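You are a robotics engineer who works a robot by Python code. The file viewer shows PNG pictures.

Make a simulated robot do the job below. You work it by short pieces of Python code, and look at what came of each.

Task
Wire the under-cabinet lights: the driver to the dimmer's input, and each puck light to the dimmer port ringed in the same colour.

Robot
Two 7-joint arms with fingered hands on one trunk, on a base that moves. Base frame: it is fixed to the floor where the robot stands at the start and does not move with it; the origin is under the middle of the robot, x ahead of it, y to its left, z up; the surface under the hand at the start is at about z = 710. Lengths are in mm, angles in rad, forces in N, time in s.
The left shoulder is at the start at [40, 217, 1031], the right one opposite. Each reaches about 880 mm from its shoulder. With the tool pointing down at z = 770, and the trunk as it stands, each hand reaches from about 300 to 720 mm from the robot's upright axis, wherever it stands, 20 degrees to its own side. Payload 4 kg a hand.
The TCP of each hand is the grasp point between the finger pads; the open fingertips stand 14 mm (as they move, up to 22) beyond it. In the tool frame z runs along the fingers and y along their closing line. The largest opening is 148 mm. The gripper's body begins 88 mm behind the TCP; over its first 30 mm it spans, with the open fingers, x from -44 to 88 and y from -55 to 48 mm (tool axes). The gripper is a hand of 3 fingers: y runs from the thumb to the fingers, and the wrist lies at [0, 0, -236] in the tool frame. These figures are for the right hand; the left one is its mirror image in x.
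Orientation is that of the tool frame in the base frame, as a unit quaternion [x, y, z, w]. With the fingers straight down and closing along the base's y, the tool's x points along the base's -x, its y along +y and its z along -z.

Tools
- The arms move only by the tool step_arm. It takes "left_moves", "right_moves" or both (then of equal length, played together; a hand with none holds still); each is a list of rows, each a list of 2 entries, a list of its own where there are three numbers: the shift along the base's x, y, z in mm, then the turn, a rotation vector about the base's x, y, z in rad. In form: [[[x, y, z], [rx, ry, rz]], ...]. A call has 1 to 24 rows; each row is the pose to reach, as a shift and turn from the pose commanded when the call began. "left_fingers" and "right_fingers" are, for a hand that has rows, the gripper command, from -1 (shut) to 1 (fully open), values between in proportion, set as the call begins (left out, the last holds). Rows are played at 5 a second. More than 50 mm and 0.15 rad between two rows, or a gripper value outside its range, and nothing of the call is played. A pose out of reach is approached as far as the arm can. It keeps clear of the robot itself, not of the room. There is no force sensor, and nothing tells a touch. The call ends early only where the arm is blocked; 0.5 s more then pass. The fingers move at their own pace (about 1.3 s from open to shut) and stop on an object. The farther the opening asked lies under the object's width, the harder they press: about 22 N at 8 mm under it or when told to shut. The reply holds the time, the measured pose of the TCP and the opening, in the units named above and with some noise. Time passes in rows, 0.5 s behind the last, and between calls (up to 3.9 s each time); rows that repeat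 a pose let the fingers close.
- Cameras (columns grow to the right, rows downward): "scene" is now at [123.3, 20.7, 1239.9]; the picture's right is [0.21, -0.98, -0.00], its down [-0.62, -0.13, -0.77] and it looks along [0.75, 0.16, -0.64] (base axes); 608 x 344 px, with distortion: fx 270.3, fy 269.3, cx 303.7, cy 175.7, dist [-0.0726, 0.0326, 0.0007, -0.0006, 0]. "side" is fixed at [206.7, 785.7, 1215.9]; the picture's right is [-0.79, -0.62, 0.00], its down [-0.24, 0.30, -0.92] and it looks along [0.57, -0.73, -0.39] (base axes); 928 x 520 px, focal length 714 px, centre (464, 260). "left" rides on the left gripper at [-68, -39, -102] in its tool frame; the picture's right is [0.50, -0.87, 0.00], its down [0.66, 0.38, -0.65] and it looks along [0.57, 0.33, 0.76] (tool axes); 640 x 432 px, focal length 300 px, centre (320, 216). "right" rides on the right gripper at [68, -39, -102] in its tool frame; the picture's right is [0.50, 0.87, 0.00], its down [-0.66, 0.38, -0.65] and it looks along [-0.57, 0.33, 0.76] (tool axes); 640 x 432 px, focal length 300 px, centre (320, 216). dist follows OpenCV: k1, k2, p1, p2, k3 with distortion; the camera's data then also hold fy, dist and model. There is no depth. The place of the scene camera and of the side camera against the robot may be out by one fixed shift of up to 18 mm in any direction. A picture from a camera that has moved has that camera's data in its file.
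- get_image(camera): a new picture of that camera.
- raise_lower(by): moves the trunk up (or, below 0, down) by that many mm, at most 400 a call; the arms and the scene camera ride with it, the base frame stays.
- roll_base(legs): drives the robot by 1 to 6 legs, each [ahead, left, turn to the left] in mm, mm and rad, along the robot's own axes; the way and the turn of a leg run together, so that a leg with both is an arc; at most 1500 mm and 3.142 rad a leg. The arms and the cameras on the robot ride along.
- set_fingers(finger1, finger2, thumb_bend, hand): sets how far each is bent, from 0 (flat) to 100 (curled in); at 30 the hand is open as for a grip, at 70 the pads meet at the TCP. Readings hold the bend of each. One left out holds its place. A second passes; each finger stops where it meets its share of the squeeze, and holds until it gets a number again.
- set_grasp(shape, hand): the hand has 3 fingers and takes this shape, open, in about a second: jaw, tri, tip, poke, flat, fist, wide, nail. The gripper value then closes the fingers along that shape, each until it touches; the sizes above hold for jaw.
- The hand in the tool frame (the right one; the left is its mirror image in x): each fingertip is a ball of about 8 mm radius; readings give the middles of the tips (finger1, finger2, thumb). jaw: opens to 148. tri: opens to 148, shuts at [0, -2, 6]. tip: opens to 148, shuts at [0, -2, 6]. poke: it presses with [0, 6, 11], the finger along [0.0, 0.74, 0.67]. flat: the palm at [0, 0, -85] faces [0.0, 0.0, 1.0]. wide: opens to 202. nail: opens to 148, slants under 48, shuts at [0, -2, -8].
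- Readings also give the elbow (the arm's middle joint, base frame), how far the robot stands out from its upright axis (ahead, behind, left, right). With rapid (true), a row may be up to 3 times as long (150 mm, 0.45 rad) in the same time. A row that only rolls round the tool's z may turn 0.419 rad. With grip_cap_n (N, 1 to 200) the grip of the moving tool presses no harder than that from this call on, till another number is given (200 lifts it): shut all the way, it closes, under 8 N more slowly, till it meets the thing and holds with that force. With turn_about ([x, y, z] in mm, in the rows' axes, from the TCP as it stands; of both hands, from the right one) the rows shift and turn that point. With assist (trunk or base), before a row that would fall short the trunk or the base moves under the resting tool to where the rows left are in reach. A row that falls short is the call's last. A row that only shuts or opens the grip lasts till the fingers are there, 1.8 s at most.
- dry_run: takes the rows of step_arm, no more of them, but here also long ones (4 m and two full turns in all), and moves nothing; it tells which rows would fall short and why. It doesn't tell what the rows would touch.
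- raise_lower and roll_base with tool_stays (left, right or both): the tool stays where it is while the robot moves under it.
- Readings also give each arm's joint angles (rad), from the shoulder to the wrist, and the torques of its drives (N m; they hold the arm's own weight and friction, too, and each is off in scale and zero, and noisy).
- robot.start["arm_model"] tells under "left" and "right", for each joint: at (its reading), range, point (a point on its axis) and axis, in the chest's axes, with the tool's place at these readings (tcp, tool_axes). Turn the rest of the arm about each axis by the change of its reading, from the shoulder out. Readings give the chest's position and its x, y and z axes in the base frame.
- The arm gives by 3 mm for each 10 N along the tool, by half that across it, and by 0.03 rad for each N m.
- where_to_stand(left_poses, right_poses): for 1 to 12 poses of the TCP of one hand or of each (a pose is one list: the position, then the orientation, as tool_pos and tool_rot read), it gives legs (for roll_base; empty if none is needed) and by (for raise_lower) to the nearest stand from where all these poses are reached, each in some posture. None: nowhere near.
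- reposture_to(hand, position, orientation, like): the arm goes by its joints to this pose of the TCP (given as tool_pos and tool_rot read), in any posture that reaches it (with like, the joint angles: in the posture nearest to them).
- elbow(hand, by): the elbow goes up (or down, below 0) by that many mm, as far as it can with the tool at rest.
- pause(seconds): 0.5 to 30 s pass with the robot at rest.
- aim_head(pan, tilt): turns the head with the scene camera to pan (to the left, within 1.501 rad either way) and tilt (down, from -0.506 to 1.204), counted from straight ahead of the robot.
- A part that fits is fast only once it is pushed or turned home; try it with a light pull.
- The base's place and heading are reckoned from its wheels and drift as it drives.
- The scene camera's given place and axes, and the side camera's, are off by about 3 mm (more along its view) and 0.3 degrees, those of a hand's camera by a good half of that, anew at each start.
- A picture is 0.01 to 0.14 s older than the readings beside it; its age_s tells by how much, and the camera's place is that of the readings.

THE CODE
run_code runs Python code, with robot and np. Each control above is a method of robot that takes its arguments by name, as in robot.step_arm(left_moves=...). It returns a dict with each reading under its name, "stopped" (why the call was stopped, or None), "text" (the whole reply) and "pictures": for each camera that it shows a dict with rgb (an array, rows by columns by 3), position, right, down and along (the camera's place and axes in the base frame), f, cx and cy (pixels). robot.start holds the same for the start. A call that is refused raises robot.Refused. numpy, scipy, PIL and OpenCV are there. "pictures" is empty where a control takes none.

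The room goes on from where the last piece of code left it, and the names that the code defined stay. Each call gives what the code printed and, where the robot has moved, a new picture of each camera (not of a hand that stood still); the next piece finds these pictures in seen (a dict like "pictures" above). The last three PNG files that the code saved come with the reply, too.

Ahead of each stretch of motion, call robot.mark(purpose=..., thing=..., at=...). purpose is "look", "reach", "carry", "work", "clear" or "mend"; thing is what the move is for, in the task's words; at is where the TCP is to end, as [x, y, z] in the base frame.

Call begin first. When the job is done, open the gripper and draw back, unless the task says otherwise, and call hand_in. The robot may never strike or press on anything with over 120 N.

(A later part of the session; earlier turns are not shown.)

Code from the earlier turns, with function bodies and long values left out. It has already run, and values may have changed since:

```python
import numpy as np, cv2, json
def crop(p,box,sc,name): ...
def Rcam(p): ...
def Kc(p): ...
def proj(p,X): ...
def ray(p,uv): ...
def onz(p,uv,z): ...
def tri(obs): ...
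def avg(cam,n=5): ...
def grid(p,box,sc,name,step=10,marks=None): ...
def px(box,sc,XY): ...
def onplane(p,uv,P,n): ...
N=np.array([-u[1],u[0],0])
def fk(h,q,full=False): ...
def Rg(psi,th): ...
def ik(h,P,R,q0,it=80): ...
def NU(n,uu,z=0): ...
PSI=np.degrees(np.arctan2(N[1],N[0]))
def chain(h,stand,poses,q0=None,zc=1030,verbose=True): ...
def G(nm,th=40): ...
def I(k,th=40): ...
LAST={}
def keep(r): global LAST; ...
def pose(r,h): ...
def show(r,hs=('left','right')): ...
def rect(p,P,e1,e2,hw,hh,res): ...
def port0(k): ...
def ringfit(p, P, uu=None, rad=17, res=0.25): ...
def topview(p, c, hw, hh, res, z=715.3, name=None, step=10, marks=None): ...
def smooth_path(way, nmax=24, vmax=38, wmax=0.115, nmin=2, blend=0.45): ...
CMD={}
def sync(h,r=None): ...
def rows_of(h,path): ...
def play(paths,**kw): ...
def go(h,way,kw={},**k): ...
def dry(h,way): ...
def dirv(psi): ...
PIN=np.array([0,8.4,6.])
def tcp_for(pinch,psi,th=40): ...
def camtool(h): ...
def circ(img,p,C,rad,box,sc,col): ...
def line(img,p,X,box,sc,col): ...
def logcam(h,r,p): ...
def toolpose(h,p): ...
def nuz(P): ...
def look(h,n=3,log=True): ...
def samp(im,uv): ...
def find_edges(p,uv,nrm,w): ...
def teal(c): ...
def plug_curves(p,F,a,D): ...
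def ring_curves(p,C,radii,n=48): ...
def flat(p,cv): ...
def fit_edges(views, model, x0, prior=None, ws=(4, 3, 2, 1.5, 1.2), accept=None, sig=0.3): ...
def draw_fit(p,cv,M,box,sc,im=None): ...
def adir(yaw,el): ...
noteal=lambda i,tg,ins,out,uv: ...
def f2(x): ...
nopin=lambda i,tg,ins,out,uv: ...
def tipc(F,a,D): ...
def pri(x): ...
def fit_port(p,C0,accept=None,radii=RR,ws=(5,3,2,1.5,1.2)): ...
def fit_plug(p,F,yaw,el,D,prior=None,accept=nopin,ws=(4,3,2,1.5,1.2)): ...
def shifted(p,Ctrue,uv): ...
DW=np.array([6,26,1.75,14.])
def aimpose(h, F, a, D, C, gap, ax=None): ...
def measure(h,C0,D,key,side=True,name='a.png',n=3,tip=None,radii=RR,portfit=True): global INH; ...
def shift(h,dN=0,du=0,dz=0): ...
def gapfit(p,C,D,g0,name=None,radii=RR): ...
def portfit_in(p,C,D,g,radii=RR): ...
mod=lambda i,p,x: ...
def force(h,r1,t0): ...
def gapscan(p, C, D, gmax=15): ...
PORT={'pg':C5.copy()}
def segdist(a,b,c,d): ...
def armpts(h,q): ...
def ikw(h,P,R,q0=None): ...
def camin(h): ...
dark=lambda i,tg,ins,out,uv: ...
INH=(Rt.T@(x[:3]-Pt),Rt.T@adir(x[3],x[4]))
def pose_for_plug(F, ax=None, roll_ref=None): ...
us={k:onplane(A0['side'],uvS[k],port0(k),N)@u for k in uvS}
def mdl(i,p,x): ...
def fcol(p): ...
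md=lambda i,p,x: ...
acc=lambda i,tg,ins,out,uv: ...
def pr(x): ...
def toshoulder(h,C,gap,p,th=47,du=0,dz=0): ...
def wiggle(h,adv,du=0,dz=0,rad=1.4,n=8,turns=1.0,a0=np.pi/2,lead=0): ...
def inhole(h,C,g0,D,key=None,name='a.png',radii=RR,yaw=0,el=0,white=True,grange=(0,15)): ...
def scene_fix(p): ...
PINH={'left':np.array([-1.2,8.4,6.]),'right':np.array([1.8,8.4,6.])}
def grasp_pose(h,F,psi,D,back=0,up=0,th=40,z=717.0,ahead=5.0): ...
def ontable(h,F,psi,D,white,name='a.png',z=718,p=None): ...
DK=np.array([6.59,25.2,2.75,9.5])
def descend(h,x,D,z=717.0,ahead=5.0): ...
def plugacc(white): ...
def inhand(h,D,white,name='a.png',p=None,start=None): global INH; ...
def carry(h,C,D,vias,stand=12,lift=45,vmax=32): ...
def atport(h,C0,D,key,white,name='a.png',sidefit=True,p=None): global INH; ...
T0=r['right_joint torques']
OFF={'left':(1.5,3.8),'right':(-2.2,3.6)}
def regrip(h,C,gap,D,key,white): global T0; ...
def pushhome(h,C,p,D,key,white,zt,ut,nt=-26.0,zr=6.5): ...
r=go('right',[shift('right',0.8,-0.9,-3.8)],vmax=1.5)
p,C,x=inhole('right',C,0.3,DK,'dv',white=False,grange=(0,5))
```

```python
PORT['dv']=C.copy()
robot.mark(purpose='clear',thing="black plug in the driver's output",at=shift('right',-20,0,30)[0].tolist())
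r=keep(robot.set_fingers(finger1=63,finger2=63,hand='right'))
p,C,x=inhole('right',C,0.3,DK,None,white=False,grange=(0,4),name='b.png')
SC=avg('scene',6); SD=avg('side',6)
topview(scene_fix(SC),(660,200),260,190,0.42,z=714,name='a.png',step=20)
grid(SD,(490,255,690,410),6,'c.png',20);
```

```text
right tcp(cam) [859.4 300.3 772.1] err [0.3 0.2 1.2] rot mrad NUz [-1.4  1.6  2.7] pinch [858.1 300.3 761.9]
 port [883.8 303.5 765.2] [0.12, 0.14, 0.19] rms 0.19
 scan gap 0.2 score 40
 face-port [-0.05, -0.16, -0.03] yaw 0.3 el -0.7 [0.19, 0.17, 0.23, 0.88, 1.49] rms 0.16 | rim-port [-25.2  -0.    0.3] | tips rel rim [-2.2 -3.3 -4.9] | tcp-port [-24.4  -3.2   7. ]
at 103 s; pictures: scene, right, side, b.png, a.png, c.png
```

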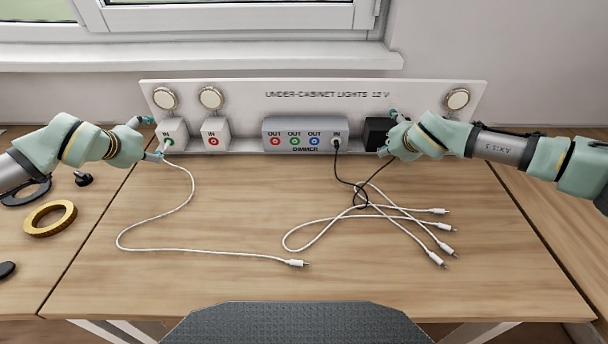

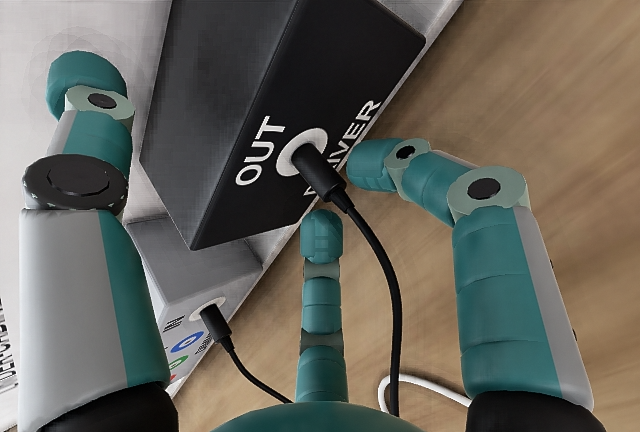

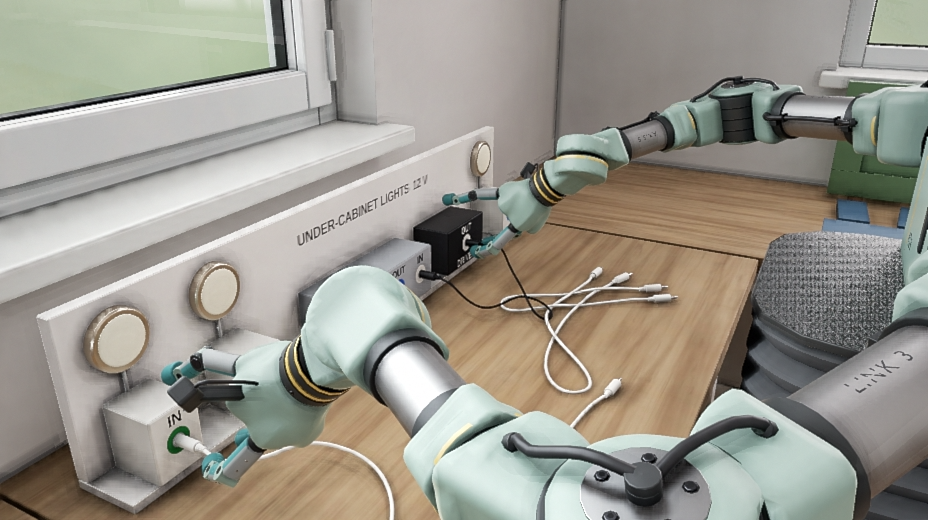

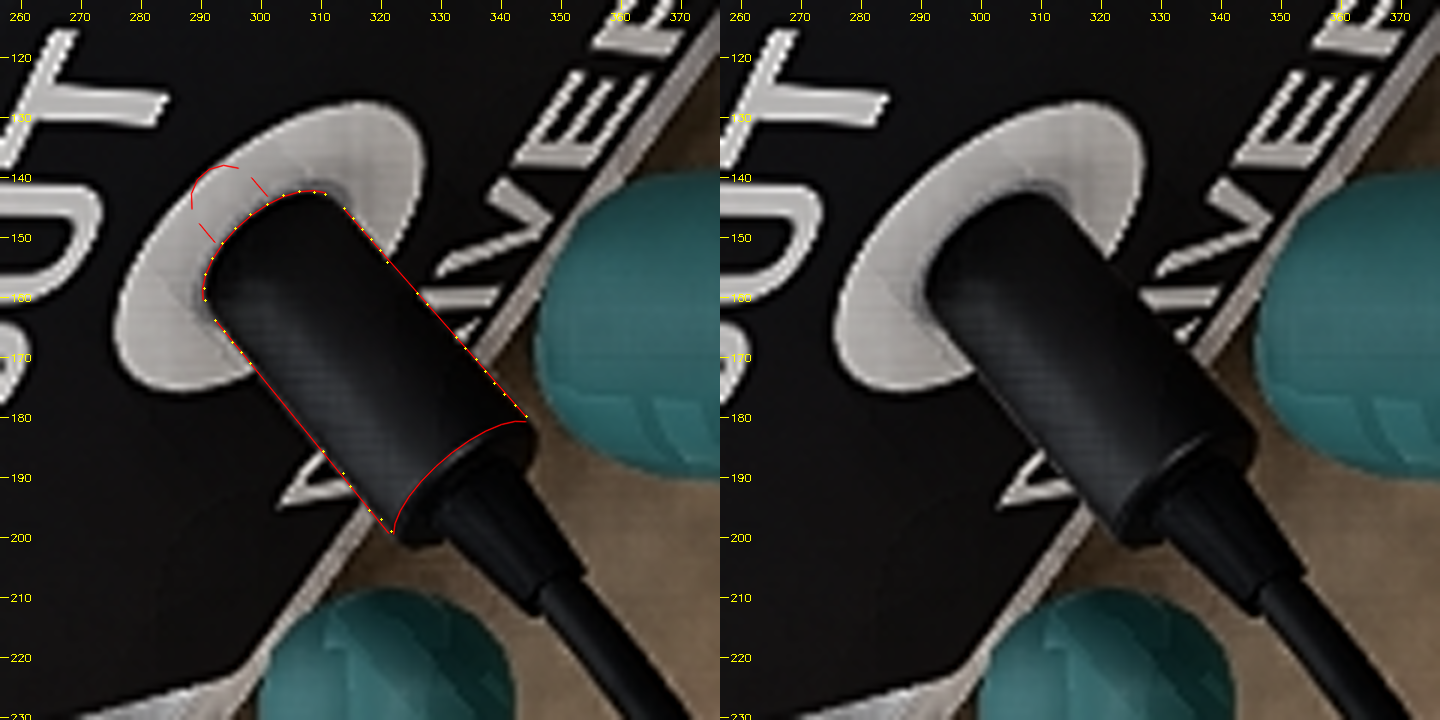

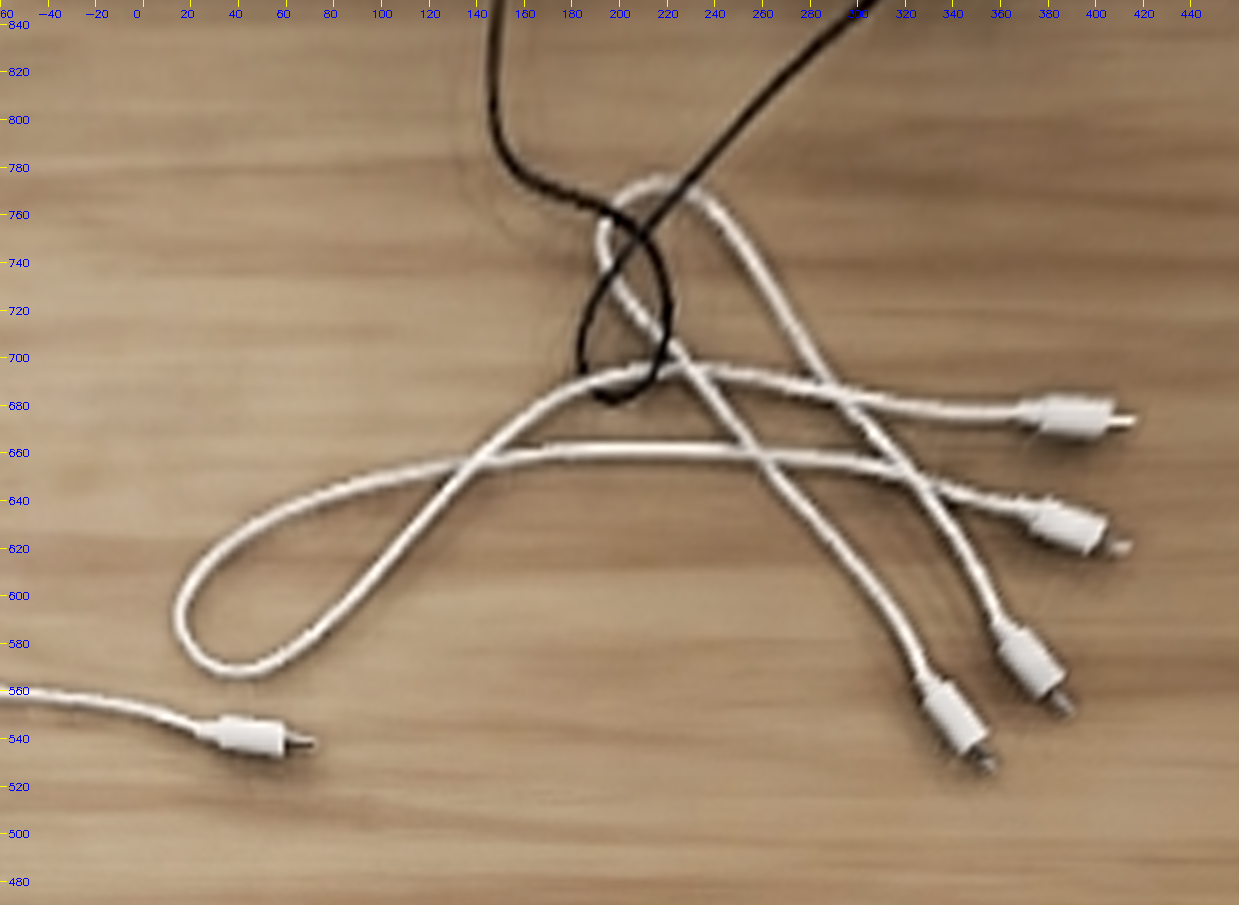

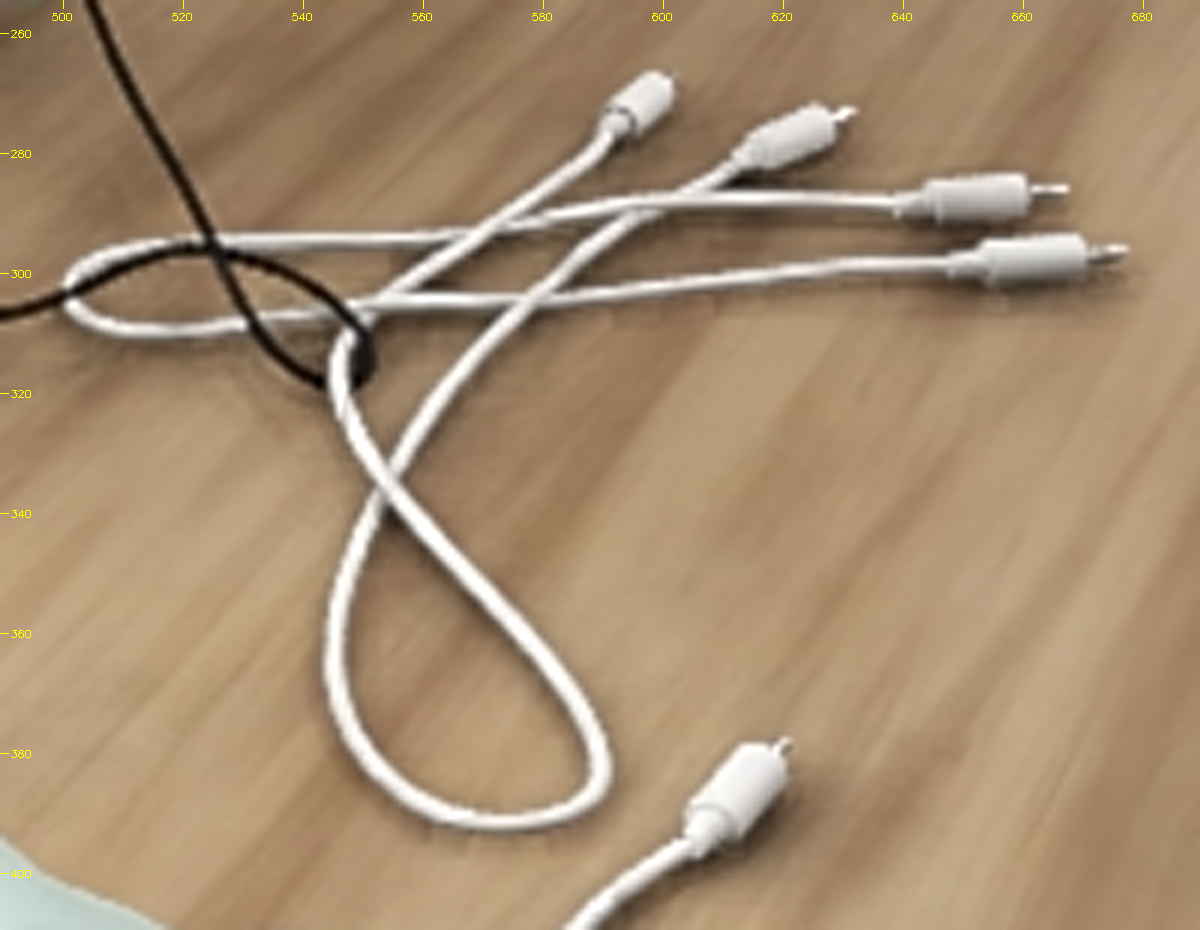

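```python
Fc=NU(540,57.5,718); psi=-85.3
robot.mark(purpose='reach',thing='second plug of the green light cable',at=grasp_pose('left',Fc,psi,DW,th=42)[0].tolist())
pl_=smooth_path([CMD['left'],tcp_for(NU(690,-200,830),-35,44),grasp_pose('left',Fc,psi,DW,32,35,th=42)],vmax=36,wmax=0.13)
pr_=smooth_path([CMD['right'],shift('right',-6,0,32),shift('right',-50,40,55)],vmax=14)
print(len(pl_),len(pr_))
r=play({'left':pl_,'right':pr_})
xg=ontable('left',Fc,psi,DW,True)
```

```text
16 9
left at [536.8  93.8 761.3] NUz [544.9   4.2 761.3] err NUz [ 1.1 -2.7 -0.8] rot mrad [-1.4 -4.6  1.1] t 107.5
right at [ 856.3 -189.4  824.6] NUz [808.3 340.2 824.6] err NUz [-0.8  0.2 -1.3] rot mrad [ 1.3 -3.9  2. ] t 107.5
left tcp(cam) [544.1   4.8 761.6] err [ 0.3 -2.  -0.5] rot mrad NUz [-1.5  3.5  3.3] pinch [544.3   2.6 751.5]
 plug [541.2  55.8 717.1] [-85.72, 0.56] [0.17, 0.32, 0.42, 0.3, 0.5] rms 0.14 n 61
at 107 s; pictures: scene, right, left, side, a.png
```

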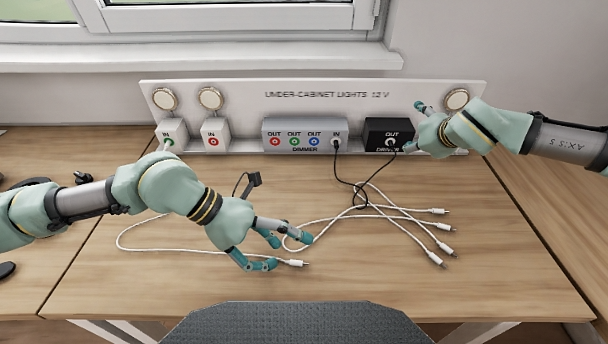

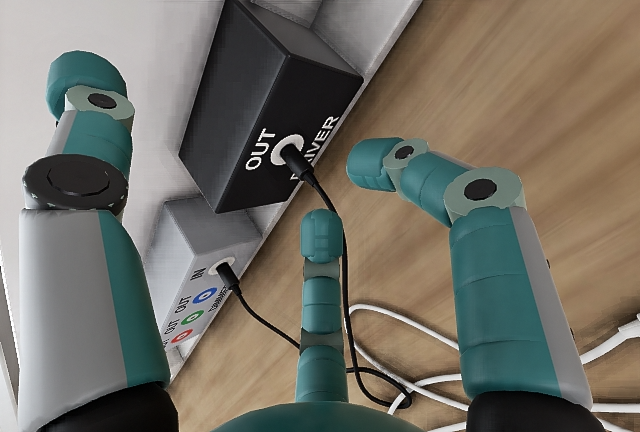

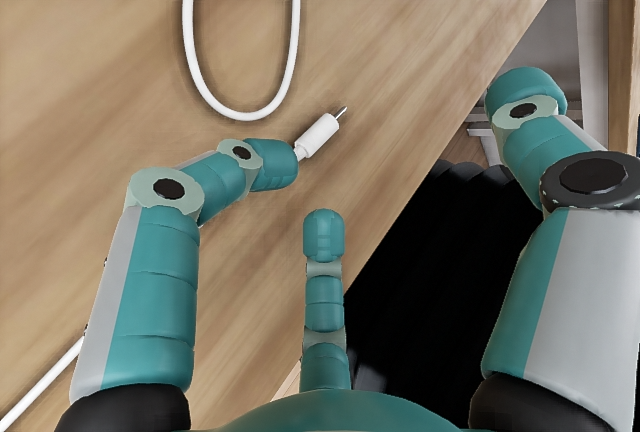

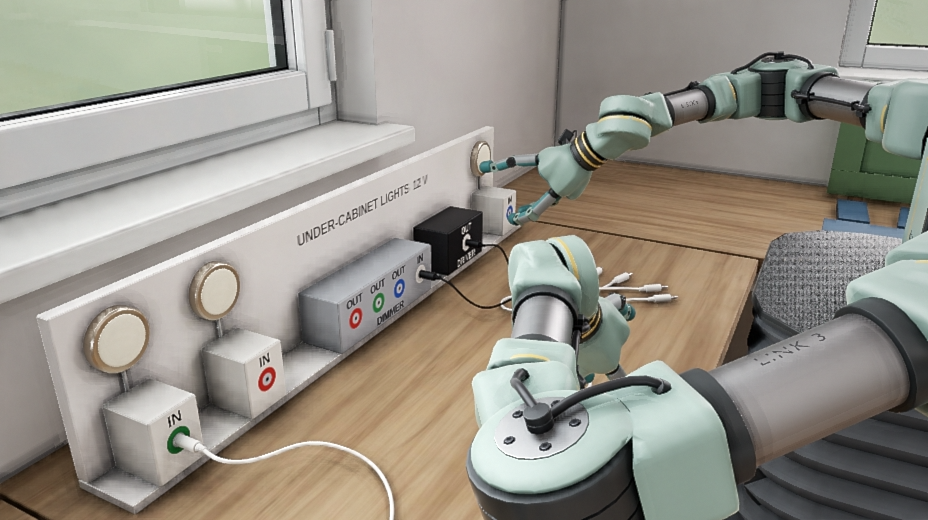

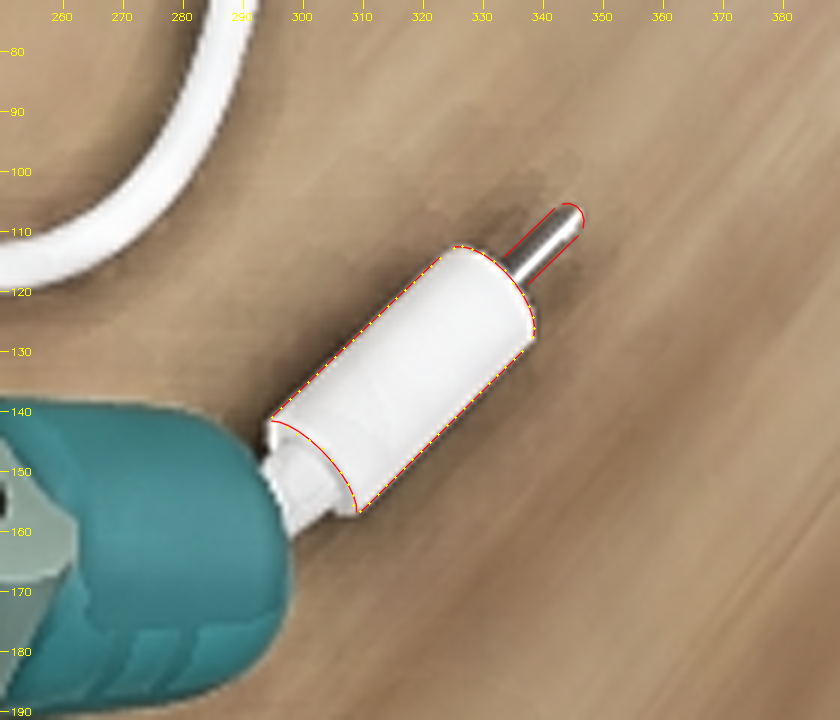

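```python
import inspect
print(xg, DW, PORT, us)
print({h:(nuz(CMD[h][0]) if isinstance(CMD[h],(tuple,list)) else CMD[h]) for h in CMD})
x=ontable('left',xg[:3],xg[3],DW,True)
print(x, nuz(x[:3]))
```

```text
[542.4  42.4 717.1 -85.7   0.6] [ 6.  26.   1.8 14. ] {'pg': array([814.3, 485.1, 764.3]), 'di': array([896.8,  12.2, 764.5]), 'dv': array([ 922.9, -140. ,  763.9])} {'pg': np.float64(-337.73453645706184), 'pr': np.float64(-206.71551590561845), 'dr': np.float64(-30.09394435882567), 'dg': np.float64(25.41601295471193), 'db': np.float64(80.94040346145643), 'di': np.float64(142.70230417307428), 'dv': np.float64(298.3509088516238), 'pb': np.float64(480.4614486694333)}
{'left': array([543.8,   6.9, 762.1]), 'right': array([809.1, 340.1, 825.9])}
left tcp(cam) [544.1   4.8 761.5] err [ 0.3 -2.1 -0.5] rot mrad NUz [-1.6  3.6  3.2] pinch [544.3   2.6 751.5]
 plug [541.1  55.8 717.1] [-85.69, 0.62] [0.17, 0.32, 0.42, 0.3, 0.5] rms 0.14 n 61
[542.4  42.4 717.1 -85.7   0.6] [541.1  55.8 717.1]
at 107 s; pictures: a.png
```

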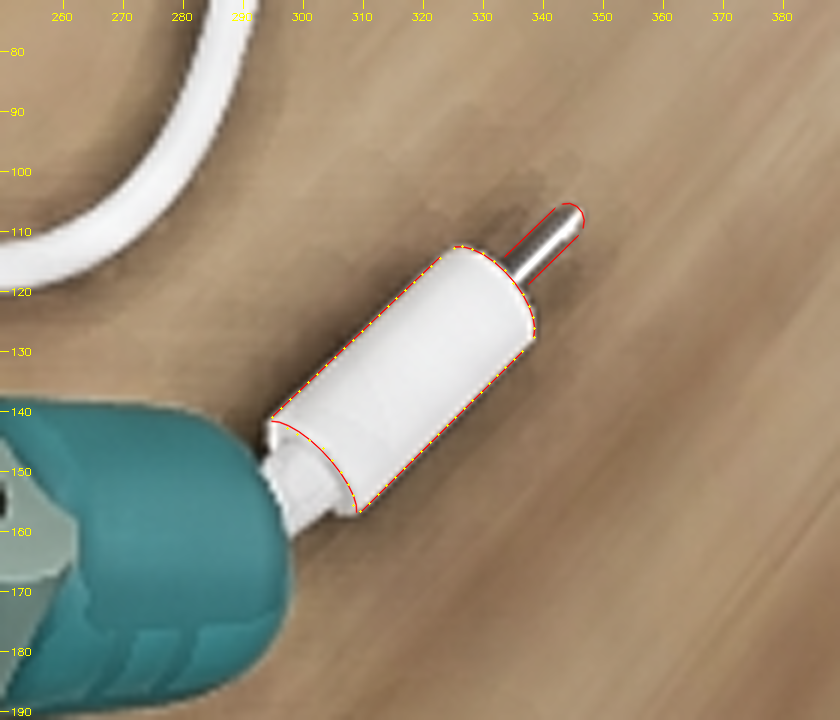

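```python
from PIL import Image
for c,nm in [('scene','s1.png'),('side','s2.png'),('left','s3.png')]:
    p=avg(c,3)
    im=Image.fromarray(np.clip(p['rgb'],0,255).astype(np.uint8))
    if c=='scene': im=im.resize((im.width*2,im.height*2),Image.LANCZOS)
    im.save(nm)
```

```text
at 107 s; pictures: s1.png, s2.png, s3.png
```

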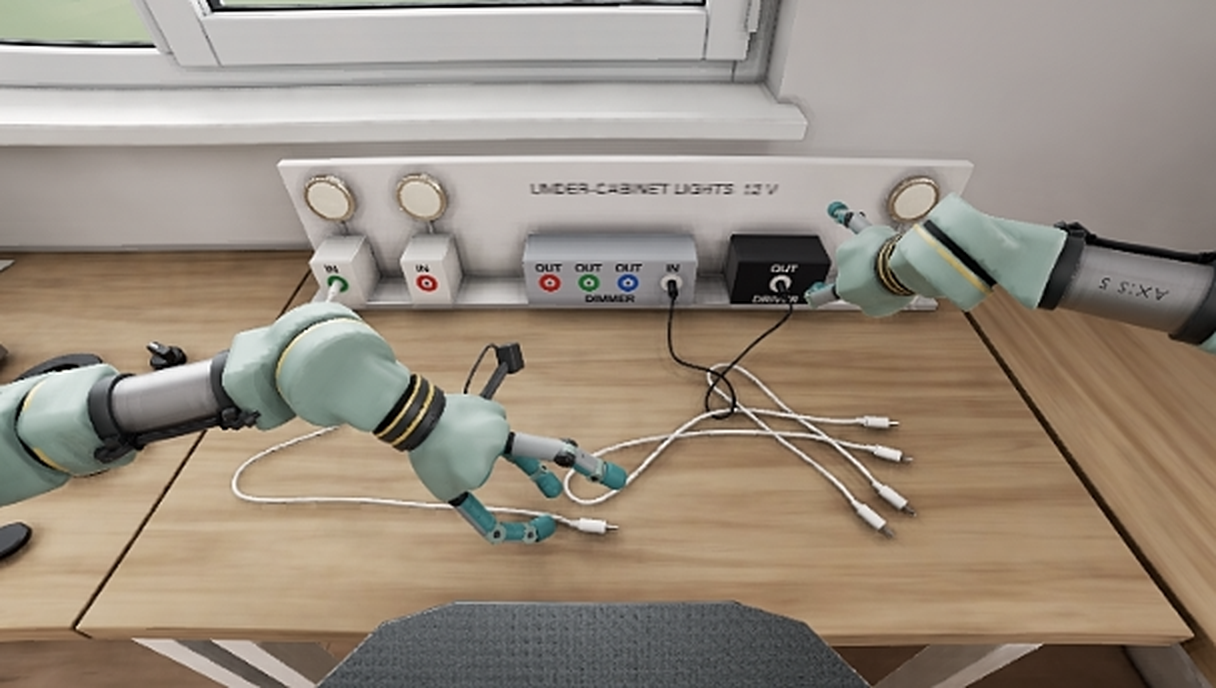

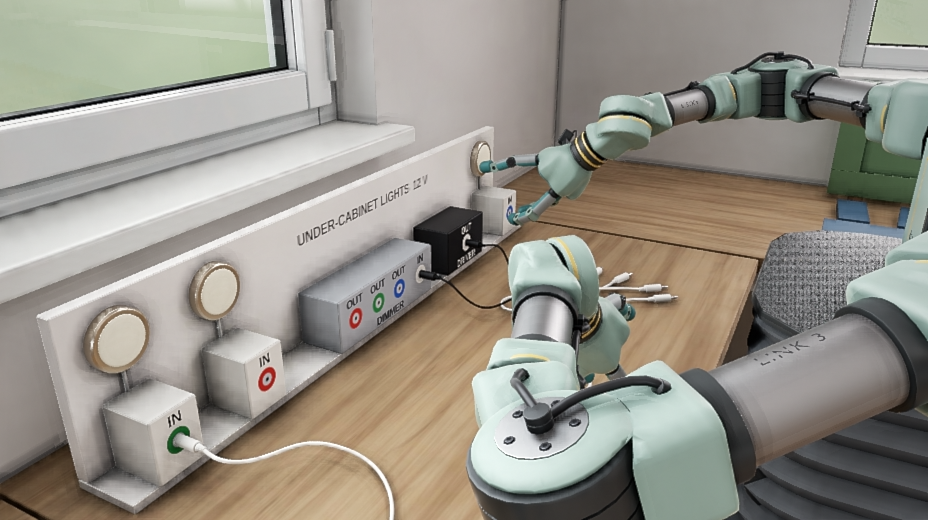

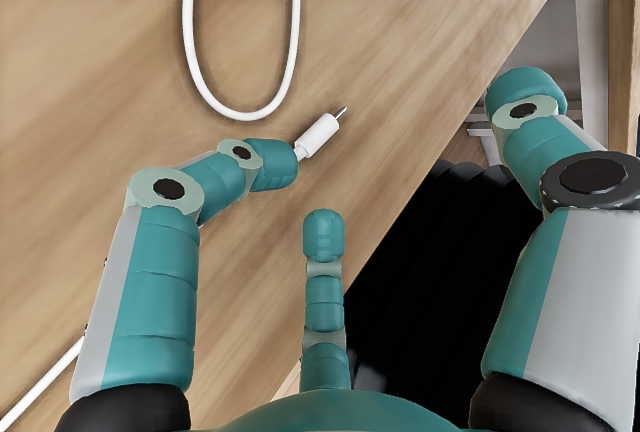

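```python
print(PIN,PINH,OFF)
show(LAST)
```

```text
[0.  8.4 6. ] {'left': array([-1.2,  8.4,  6. ]), 'right': array([1.8, 8.4, 6. ])} {'left': (1.5, 3.8), 'right': (-2.2, 3.6)}
t 107.5 stopped None
left [536.8, 93.8, 761.3] [-0.038, 0.933, -0.359, 0.017] w 74.0 bend [63.0, 63.0, 36.0] 
   tips [[-18.5, 11.5, 6.1], [17.5, 11.0, 6.0], [0.4, -76.0, 5.2]] 
   q [1.173, 0.812, -1.386, 2.131, -1.85, 1.108, -0.778] elbow [368.9, 485.6, 934.0]
right [856.3, -189.4, 824.6] [0.704, -0.586, 0.256, -0.308] w 84.1 bend [63.0, 63.0, 30.0] 
   tips [[17.7, 11.6, 5.3], [-17.7, 10.8, 6.2], [0.7, -87.3, 4.4]] 
   q [1.559, 0.927, -1.702, 1.84, -2.7, 1.18, 0.871] elbow [530.2, -457.1, 1026.9]
at 107 s; pictures: none, as the robot has not moved
```

```python
xg=x
gp=grasp_pose('left',xg[:3],xg[3],DW,th=42)
robot.mark(purpose='reach',thing="free plug of the green puck light's cable",at=gp[0].tolist())
r=go('left',[grasp_pose('left',xg[:3],xg[3],DW,4,14,th=42),gp],vmax=15)
p=look('left',3)
Pt,Rt=toolpose('left',p)
tips=[Pt+Rt@np.array(t) for t in r['left_fingertips']]
print([nuz(t) for t in tips], 'plug',nuz(xg[:3]))
grid(p,(230,110,410,280),5,'a.png')
```

```text
left at [540.3  61.6 730.3] NUz [542.6  36.5 730.3] err NUz [ 0.6 -0.5  3.2] rot mrad [-1.5 -3.   0.9] t 109.0
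left tcp(cam) [542.3  35.  729. ] err [ 0.3 -2.   1.9] rot mrad NUz [-2.8  2.5 -1.2] pinch [542.5  32.8 718.9]
[array([560.2,  34.4, 718.2]), array([524.4,  30.1, 719.1]), array([535.4,  94.5, 776.2])] plug [541.1  55.8 717.1]
at 109 s; pictures: scene, left, side, a.png
```

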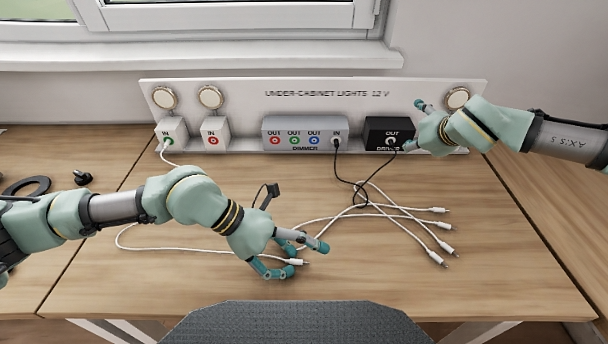

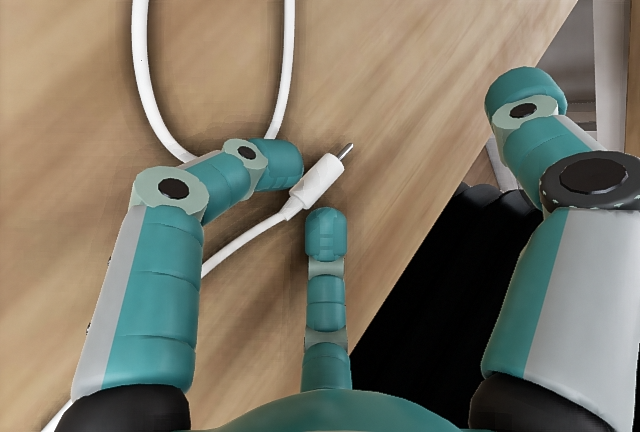

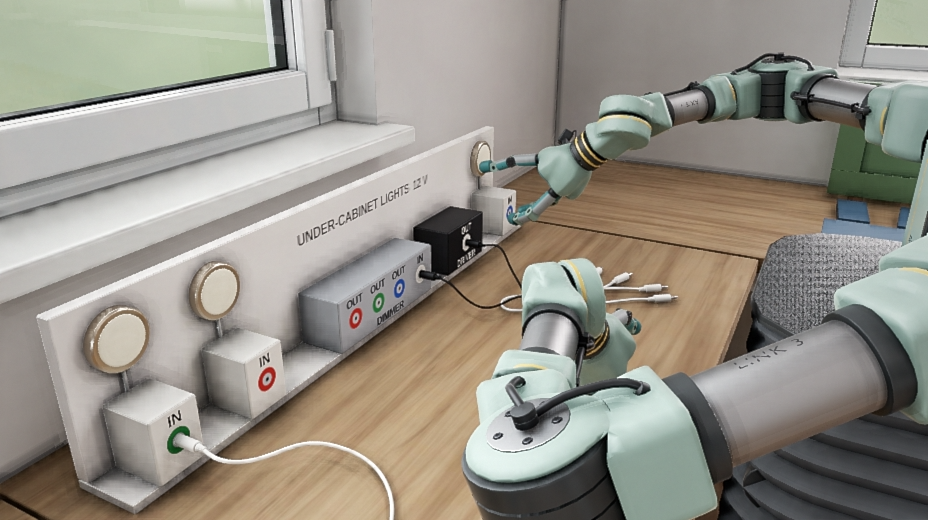

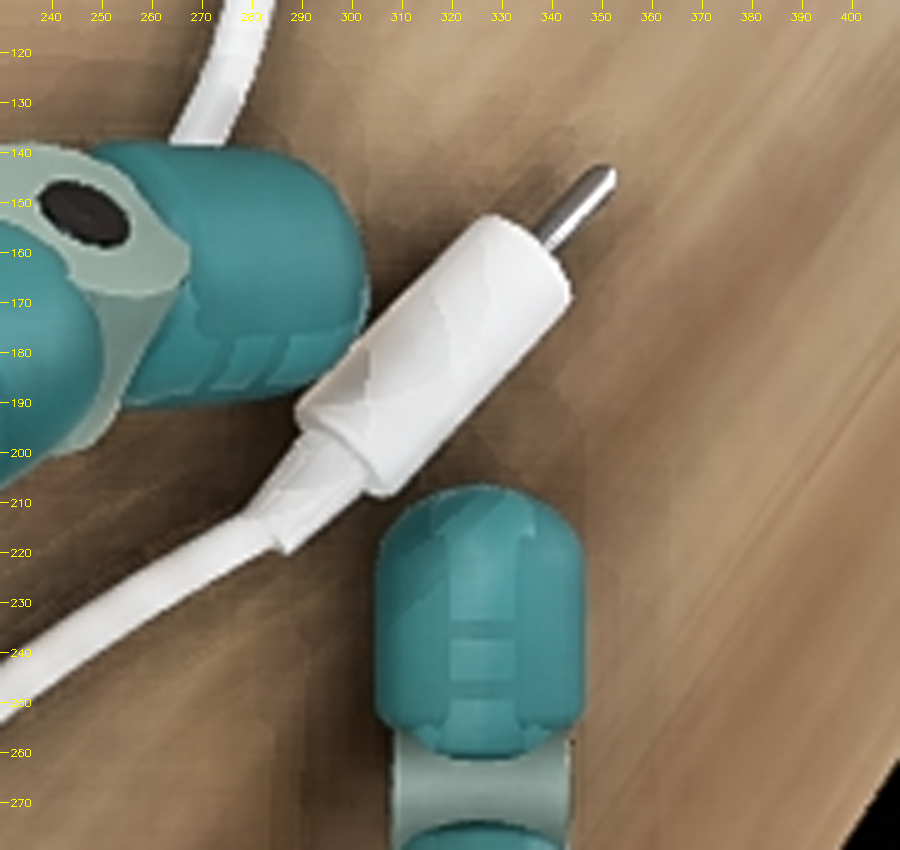

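```python
r=play({'left':[shift('left',0,2.0,0)]})
r=keep(robot.set_fingers(finger1=90,finger2=90,hand='left')); print(r['left_fingertips'][:2],r['left_bend'])
r=keep(robot.set_fingers(finger1=90,finger2=90,hand='left')); print(r['left_fingertips'][:2],r['left_bend'])
p,x,M=inhand('left',DW,True)
```

```text
left at [539.8  61.7 728.5] NUz [542.1  36.3 728.5] err NUz [ 0.2 -2.7  1.4] rot mrad [-2.3 -1.1  0.2] t 109.9
[[-11.4, 4.8, 3.3], [11.8, 5.0, 4.2]] [69.0, 68.0, 36.0]
[[-9.4, 1.9, 1.6], [11.5, 1.5, 2.1]] [71.0, 70.0, 36.0]
left tcp(cam) [541.8  38.1 727.3] err [-0.1 -0.9  0.2] rot mrad NUz [-1.6  2.1 -0.5] pinch [542.1  35.9 717.2]
 plug [540.5  58.1 723.9] dyaw -1.1 del 0.4 [0.31, 0.43, 0.52, 0.8, 0.99] rms 0.20 inhand [ -0.8 -12.6  15.9] tips behind face 20.0 above 1.7 col 332.0
at 112 s; pictures: scene, left, side, a.png
```

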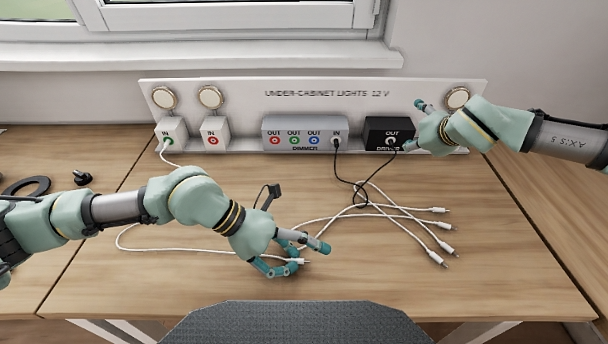

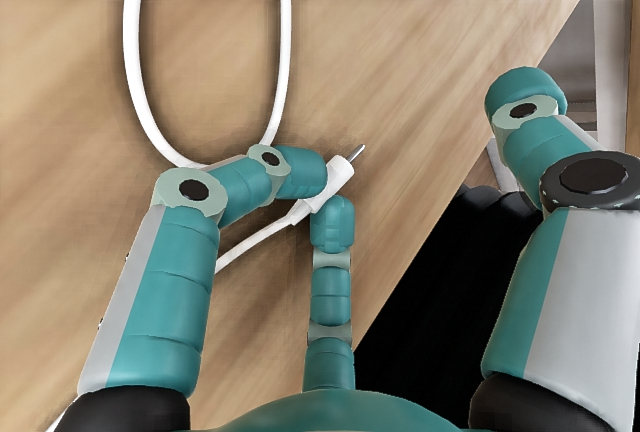

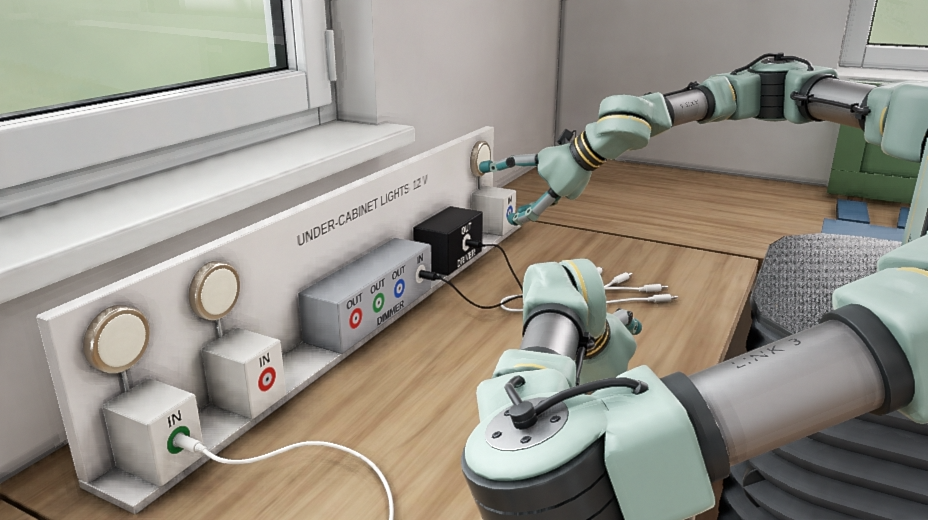

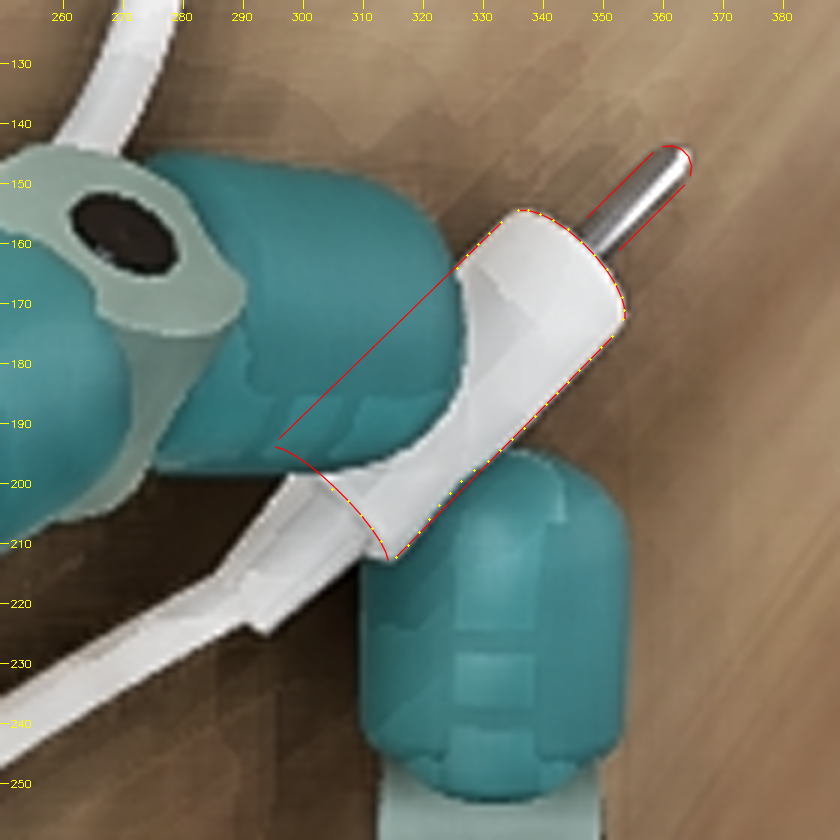

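```python
Cg=NU(888.5,32,764)
vias=[tcp_for(NU(610,-5,790),-50,42),tcp_for(NU(720,5,790),-8,41)]
pth=carry('left',Cg,DW,vias)
print(len(pth)); 
idx=np.linspace(0,len(pth)-1,min(len(pth),24)).round().astype(int)
dry('left',[pth[i] for i in idx])
print([nuz(q[0]).round() for q in pth])
```

```text
19
every row is in reach
left fingertips at the last pose, as now bent (base frame): [[833.0, 129.0, 765.0], [837.0, 109.0, 765.0], [896.0, 132.0, 812.0]]
[array([542.,  39., 732.]), array([542.,  39., 740.]), array([545.,  37., 764.]), array([559.,  29., 778.]), array([573.,  20., 785.]), array([587.,  12., 790.]), array([602.,   6., 794.]), array([619.,   2., 797.]), array([636.,   0., 799.]), array([655.,   0., 800.]), array([674.,   2., 800.]), array([693.,   4., 800.]), array([713.,   7., 798.]), array([733.,  12., 795.]), array([755.,  21., 788.]), array([782.,  30., 780.]), array([812.,  33., 773.]), array([832.,  33., 770.]), array([843.,  33., 768.])]
at 112 s; pictures: scene, side
```

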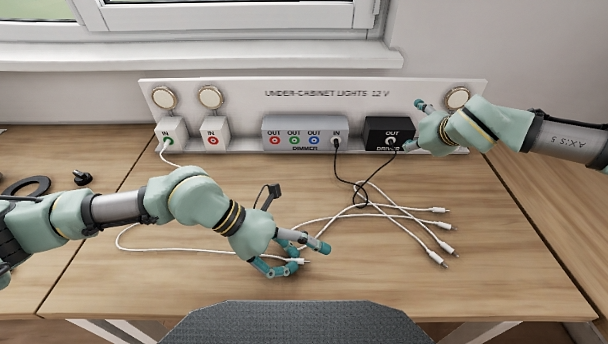

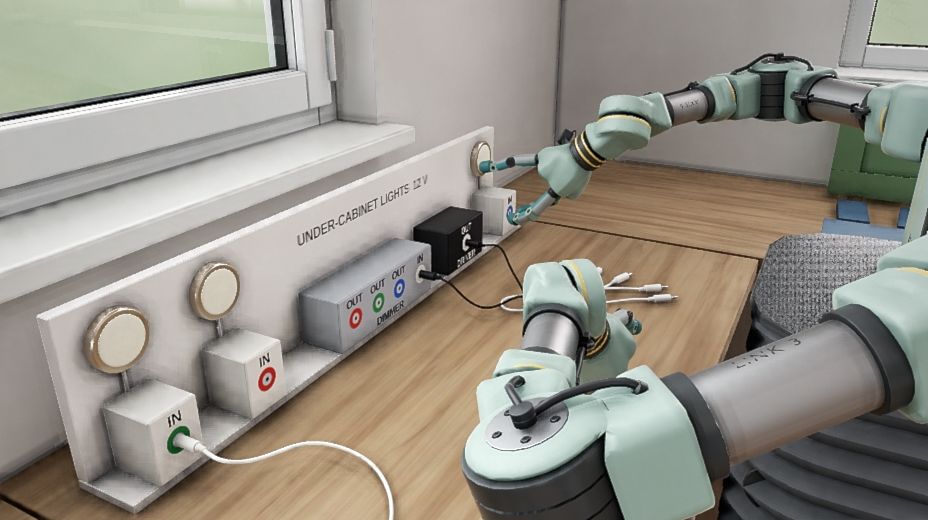

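```python
end=pth[-1]
robot.mark(purpose='carry',thing="green puck light's cable plug to the dimmer's green port",at=end[0].tolist())
r=keep(robot.set_fingers(thumb_bend=32,hand='left')); print(r['left_fingertips'],r['left_bend'])
p,x,M=inhand('left',DW,True,start=INH)
pth=carry('left',Cg,DW,vias)
r=play({'left':pth})
print(r['left_fingertips'])
p,s,x,C=atport('left',Cg,DW,'dg',True)
```

```text
[[-9.4, 1.9, 1.6], [11.5, 1.5, 2.1], [-0.5, -82.3, 4.7]] [71.0, 70.0, 34.0]
left tcp(cam) [541.9  38.1 727.3] err [-0.1 -0.9  0.2] rot mrad NUz [-1.5  2.  -0.4] pinch [542.1  35.9 717.2]
 plug [540.4  58.3 723.6] dyaw 0.5 del 0.9 [0.28, 0.38, 0.47, 0.74, 0.96] rms 0.20 inhand [ -0.7 -12.5  16.3] tips behind face 20.1 above 2.4 col 331.0
left at [834.4 118.4 768.9] NUz [842.1  33.5 768.9] err NUz [-0.4  0.6  0. ] rot mrad [-0.1  1.1  1.4] t 117.2
[[-9.4, 1.9, 1.6], [11.5, 1.5, 2.1], [-0.5, -82.3, 4.7]]
left tcp(cam) [842.6  32.9 769.7] err [ 0.  -0.   0.8] rot mrad NUz [ 0.3 -0.2  2.4] pinch [839.8  32.9 759.8]
 plug [861.8  31.3 765.6] dyaw -1.1 del 1.4 [0.37, 0.23, 0.46, 0.81, 1.06] rms 0.20 inhand [ -1.4 -12.5  15.2] tips behind face 19.3 above 2.0 col 331.0
 port [888.   29.4 763.7] [0.17, 0.09, 0.2, 0.02] rms 0.10 | mono tip-port [-12.17, 2.09, 2.28] yaw -1.0 el 1.4
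at 117 s; pictures: scene, left, side, a.png
```

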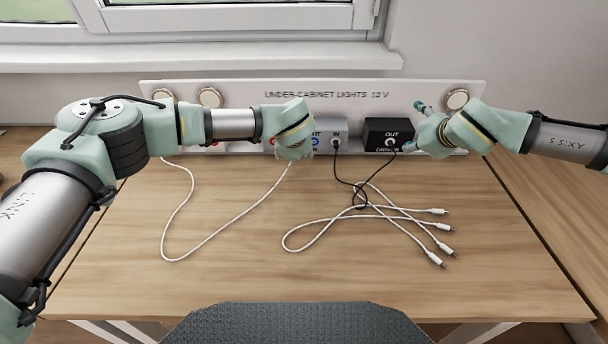

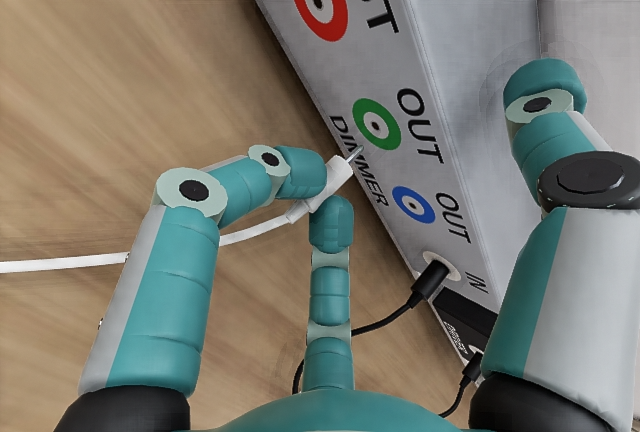

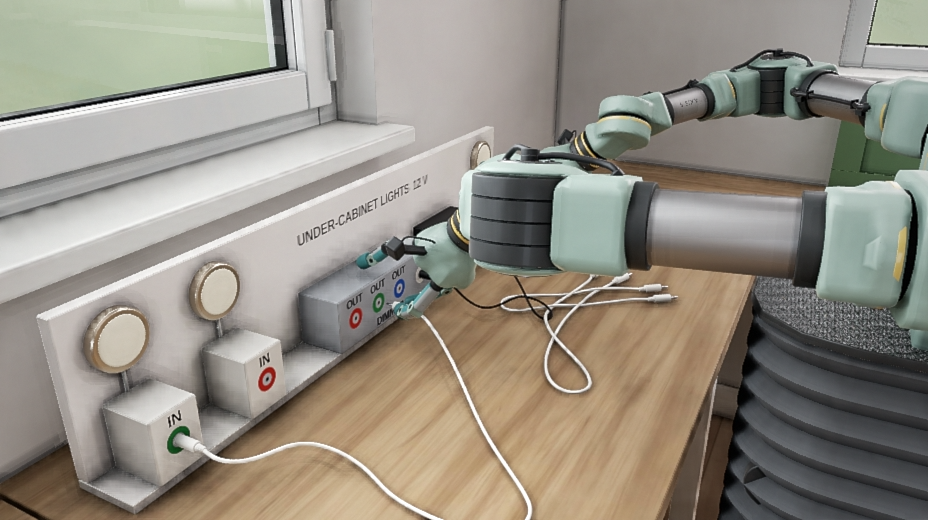

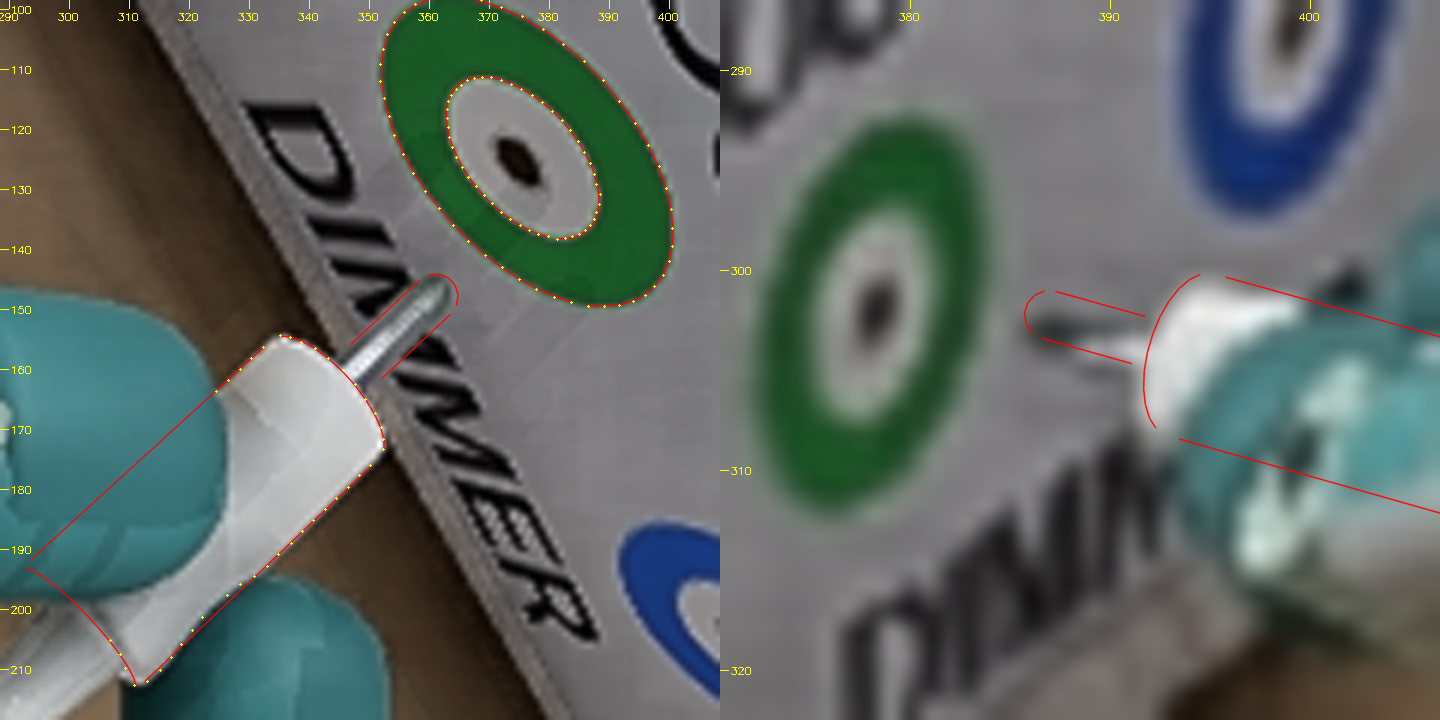

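```python
def stereo(h,p,s,x,C,D,name='a.png',white=True):
    md=lambda i,p,x:plug_curves(p,x[:3],adir(x[3],x[4]),D)
    def acc(i,tg,ins,out,uv):
        if i==0: return plugacc(white)(i,tg,ins,out,uv)
        return nopin(i,tg,ins,out,uv)&(tg!='rear')&~teal(out)&~teal(ins)&(ins.mean(1)>out.mean(1)+25)&(ins.mean(1)>170)
    x0=x.copy()
    x2,sd,M,rms=fit_edges([p,s],md,x0,accept=acc,ws=(2,1.5,1.2),prior=lambda x:np.r_[(x[3]-x0[3])/2,(x[4]-x0[4])/2,(x[:3]-x0[:3])/2])
    a=adir(x2[3],x2[4]); F=x2[:3]
    print(' stereo tip-port',f2(nuz(F+D[3]*a-C)),'yaw %.1f el %.1f'%(x2[3]-PSI,x2[4]),f2(sd),'rms %.2f'%rms,[int(m[2].sum()) for m in M])
    c=proj(p,F+4*a).round().astype(int); box=(c[0]-60,c[1]-60,c[0]+60,c[1]+60)
    im=draw_fit(p,md(0,p,x2),M[0],box,6)
    c=proj(s,C-18*N).round().astype(int); b2=(c[0]-18,c[1]-18,c[0]+18,c[1]+18)
    Image.fromarray(np.hstack([im,draw_fit(s,md(1,s,x2),M[1],b2,20)])).save(name)
    return x2
x2=stereo('left',p,s,x,C,DW)
```

```text
 stereo tip-port [-11.36, 2.48, 1.35] yaw 0.4 el 2.8 [0.23, 0.16, 0.29, 0.64, 0.85] rms 0.24 [42, 14]
at 117 s; pictures: a.png
```

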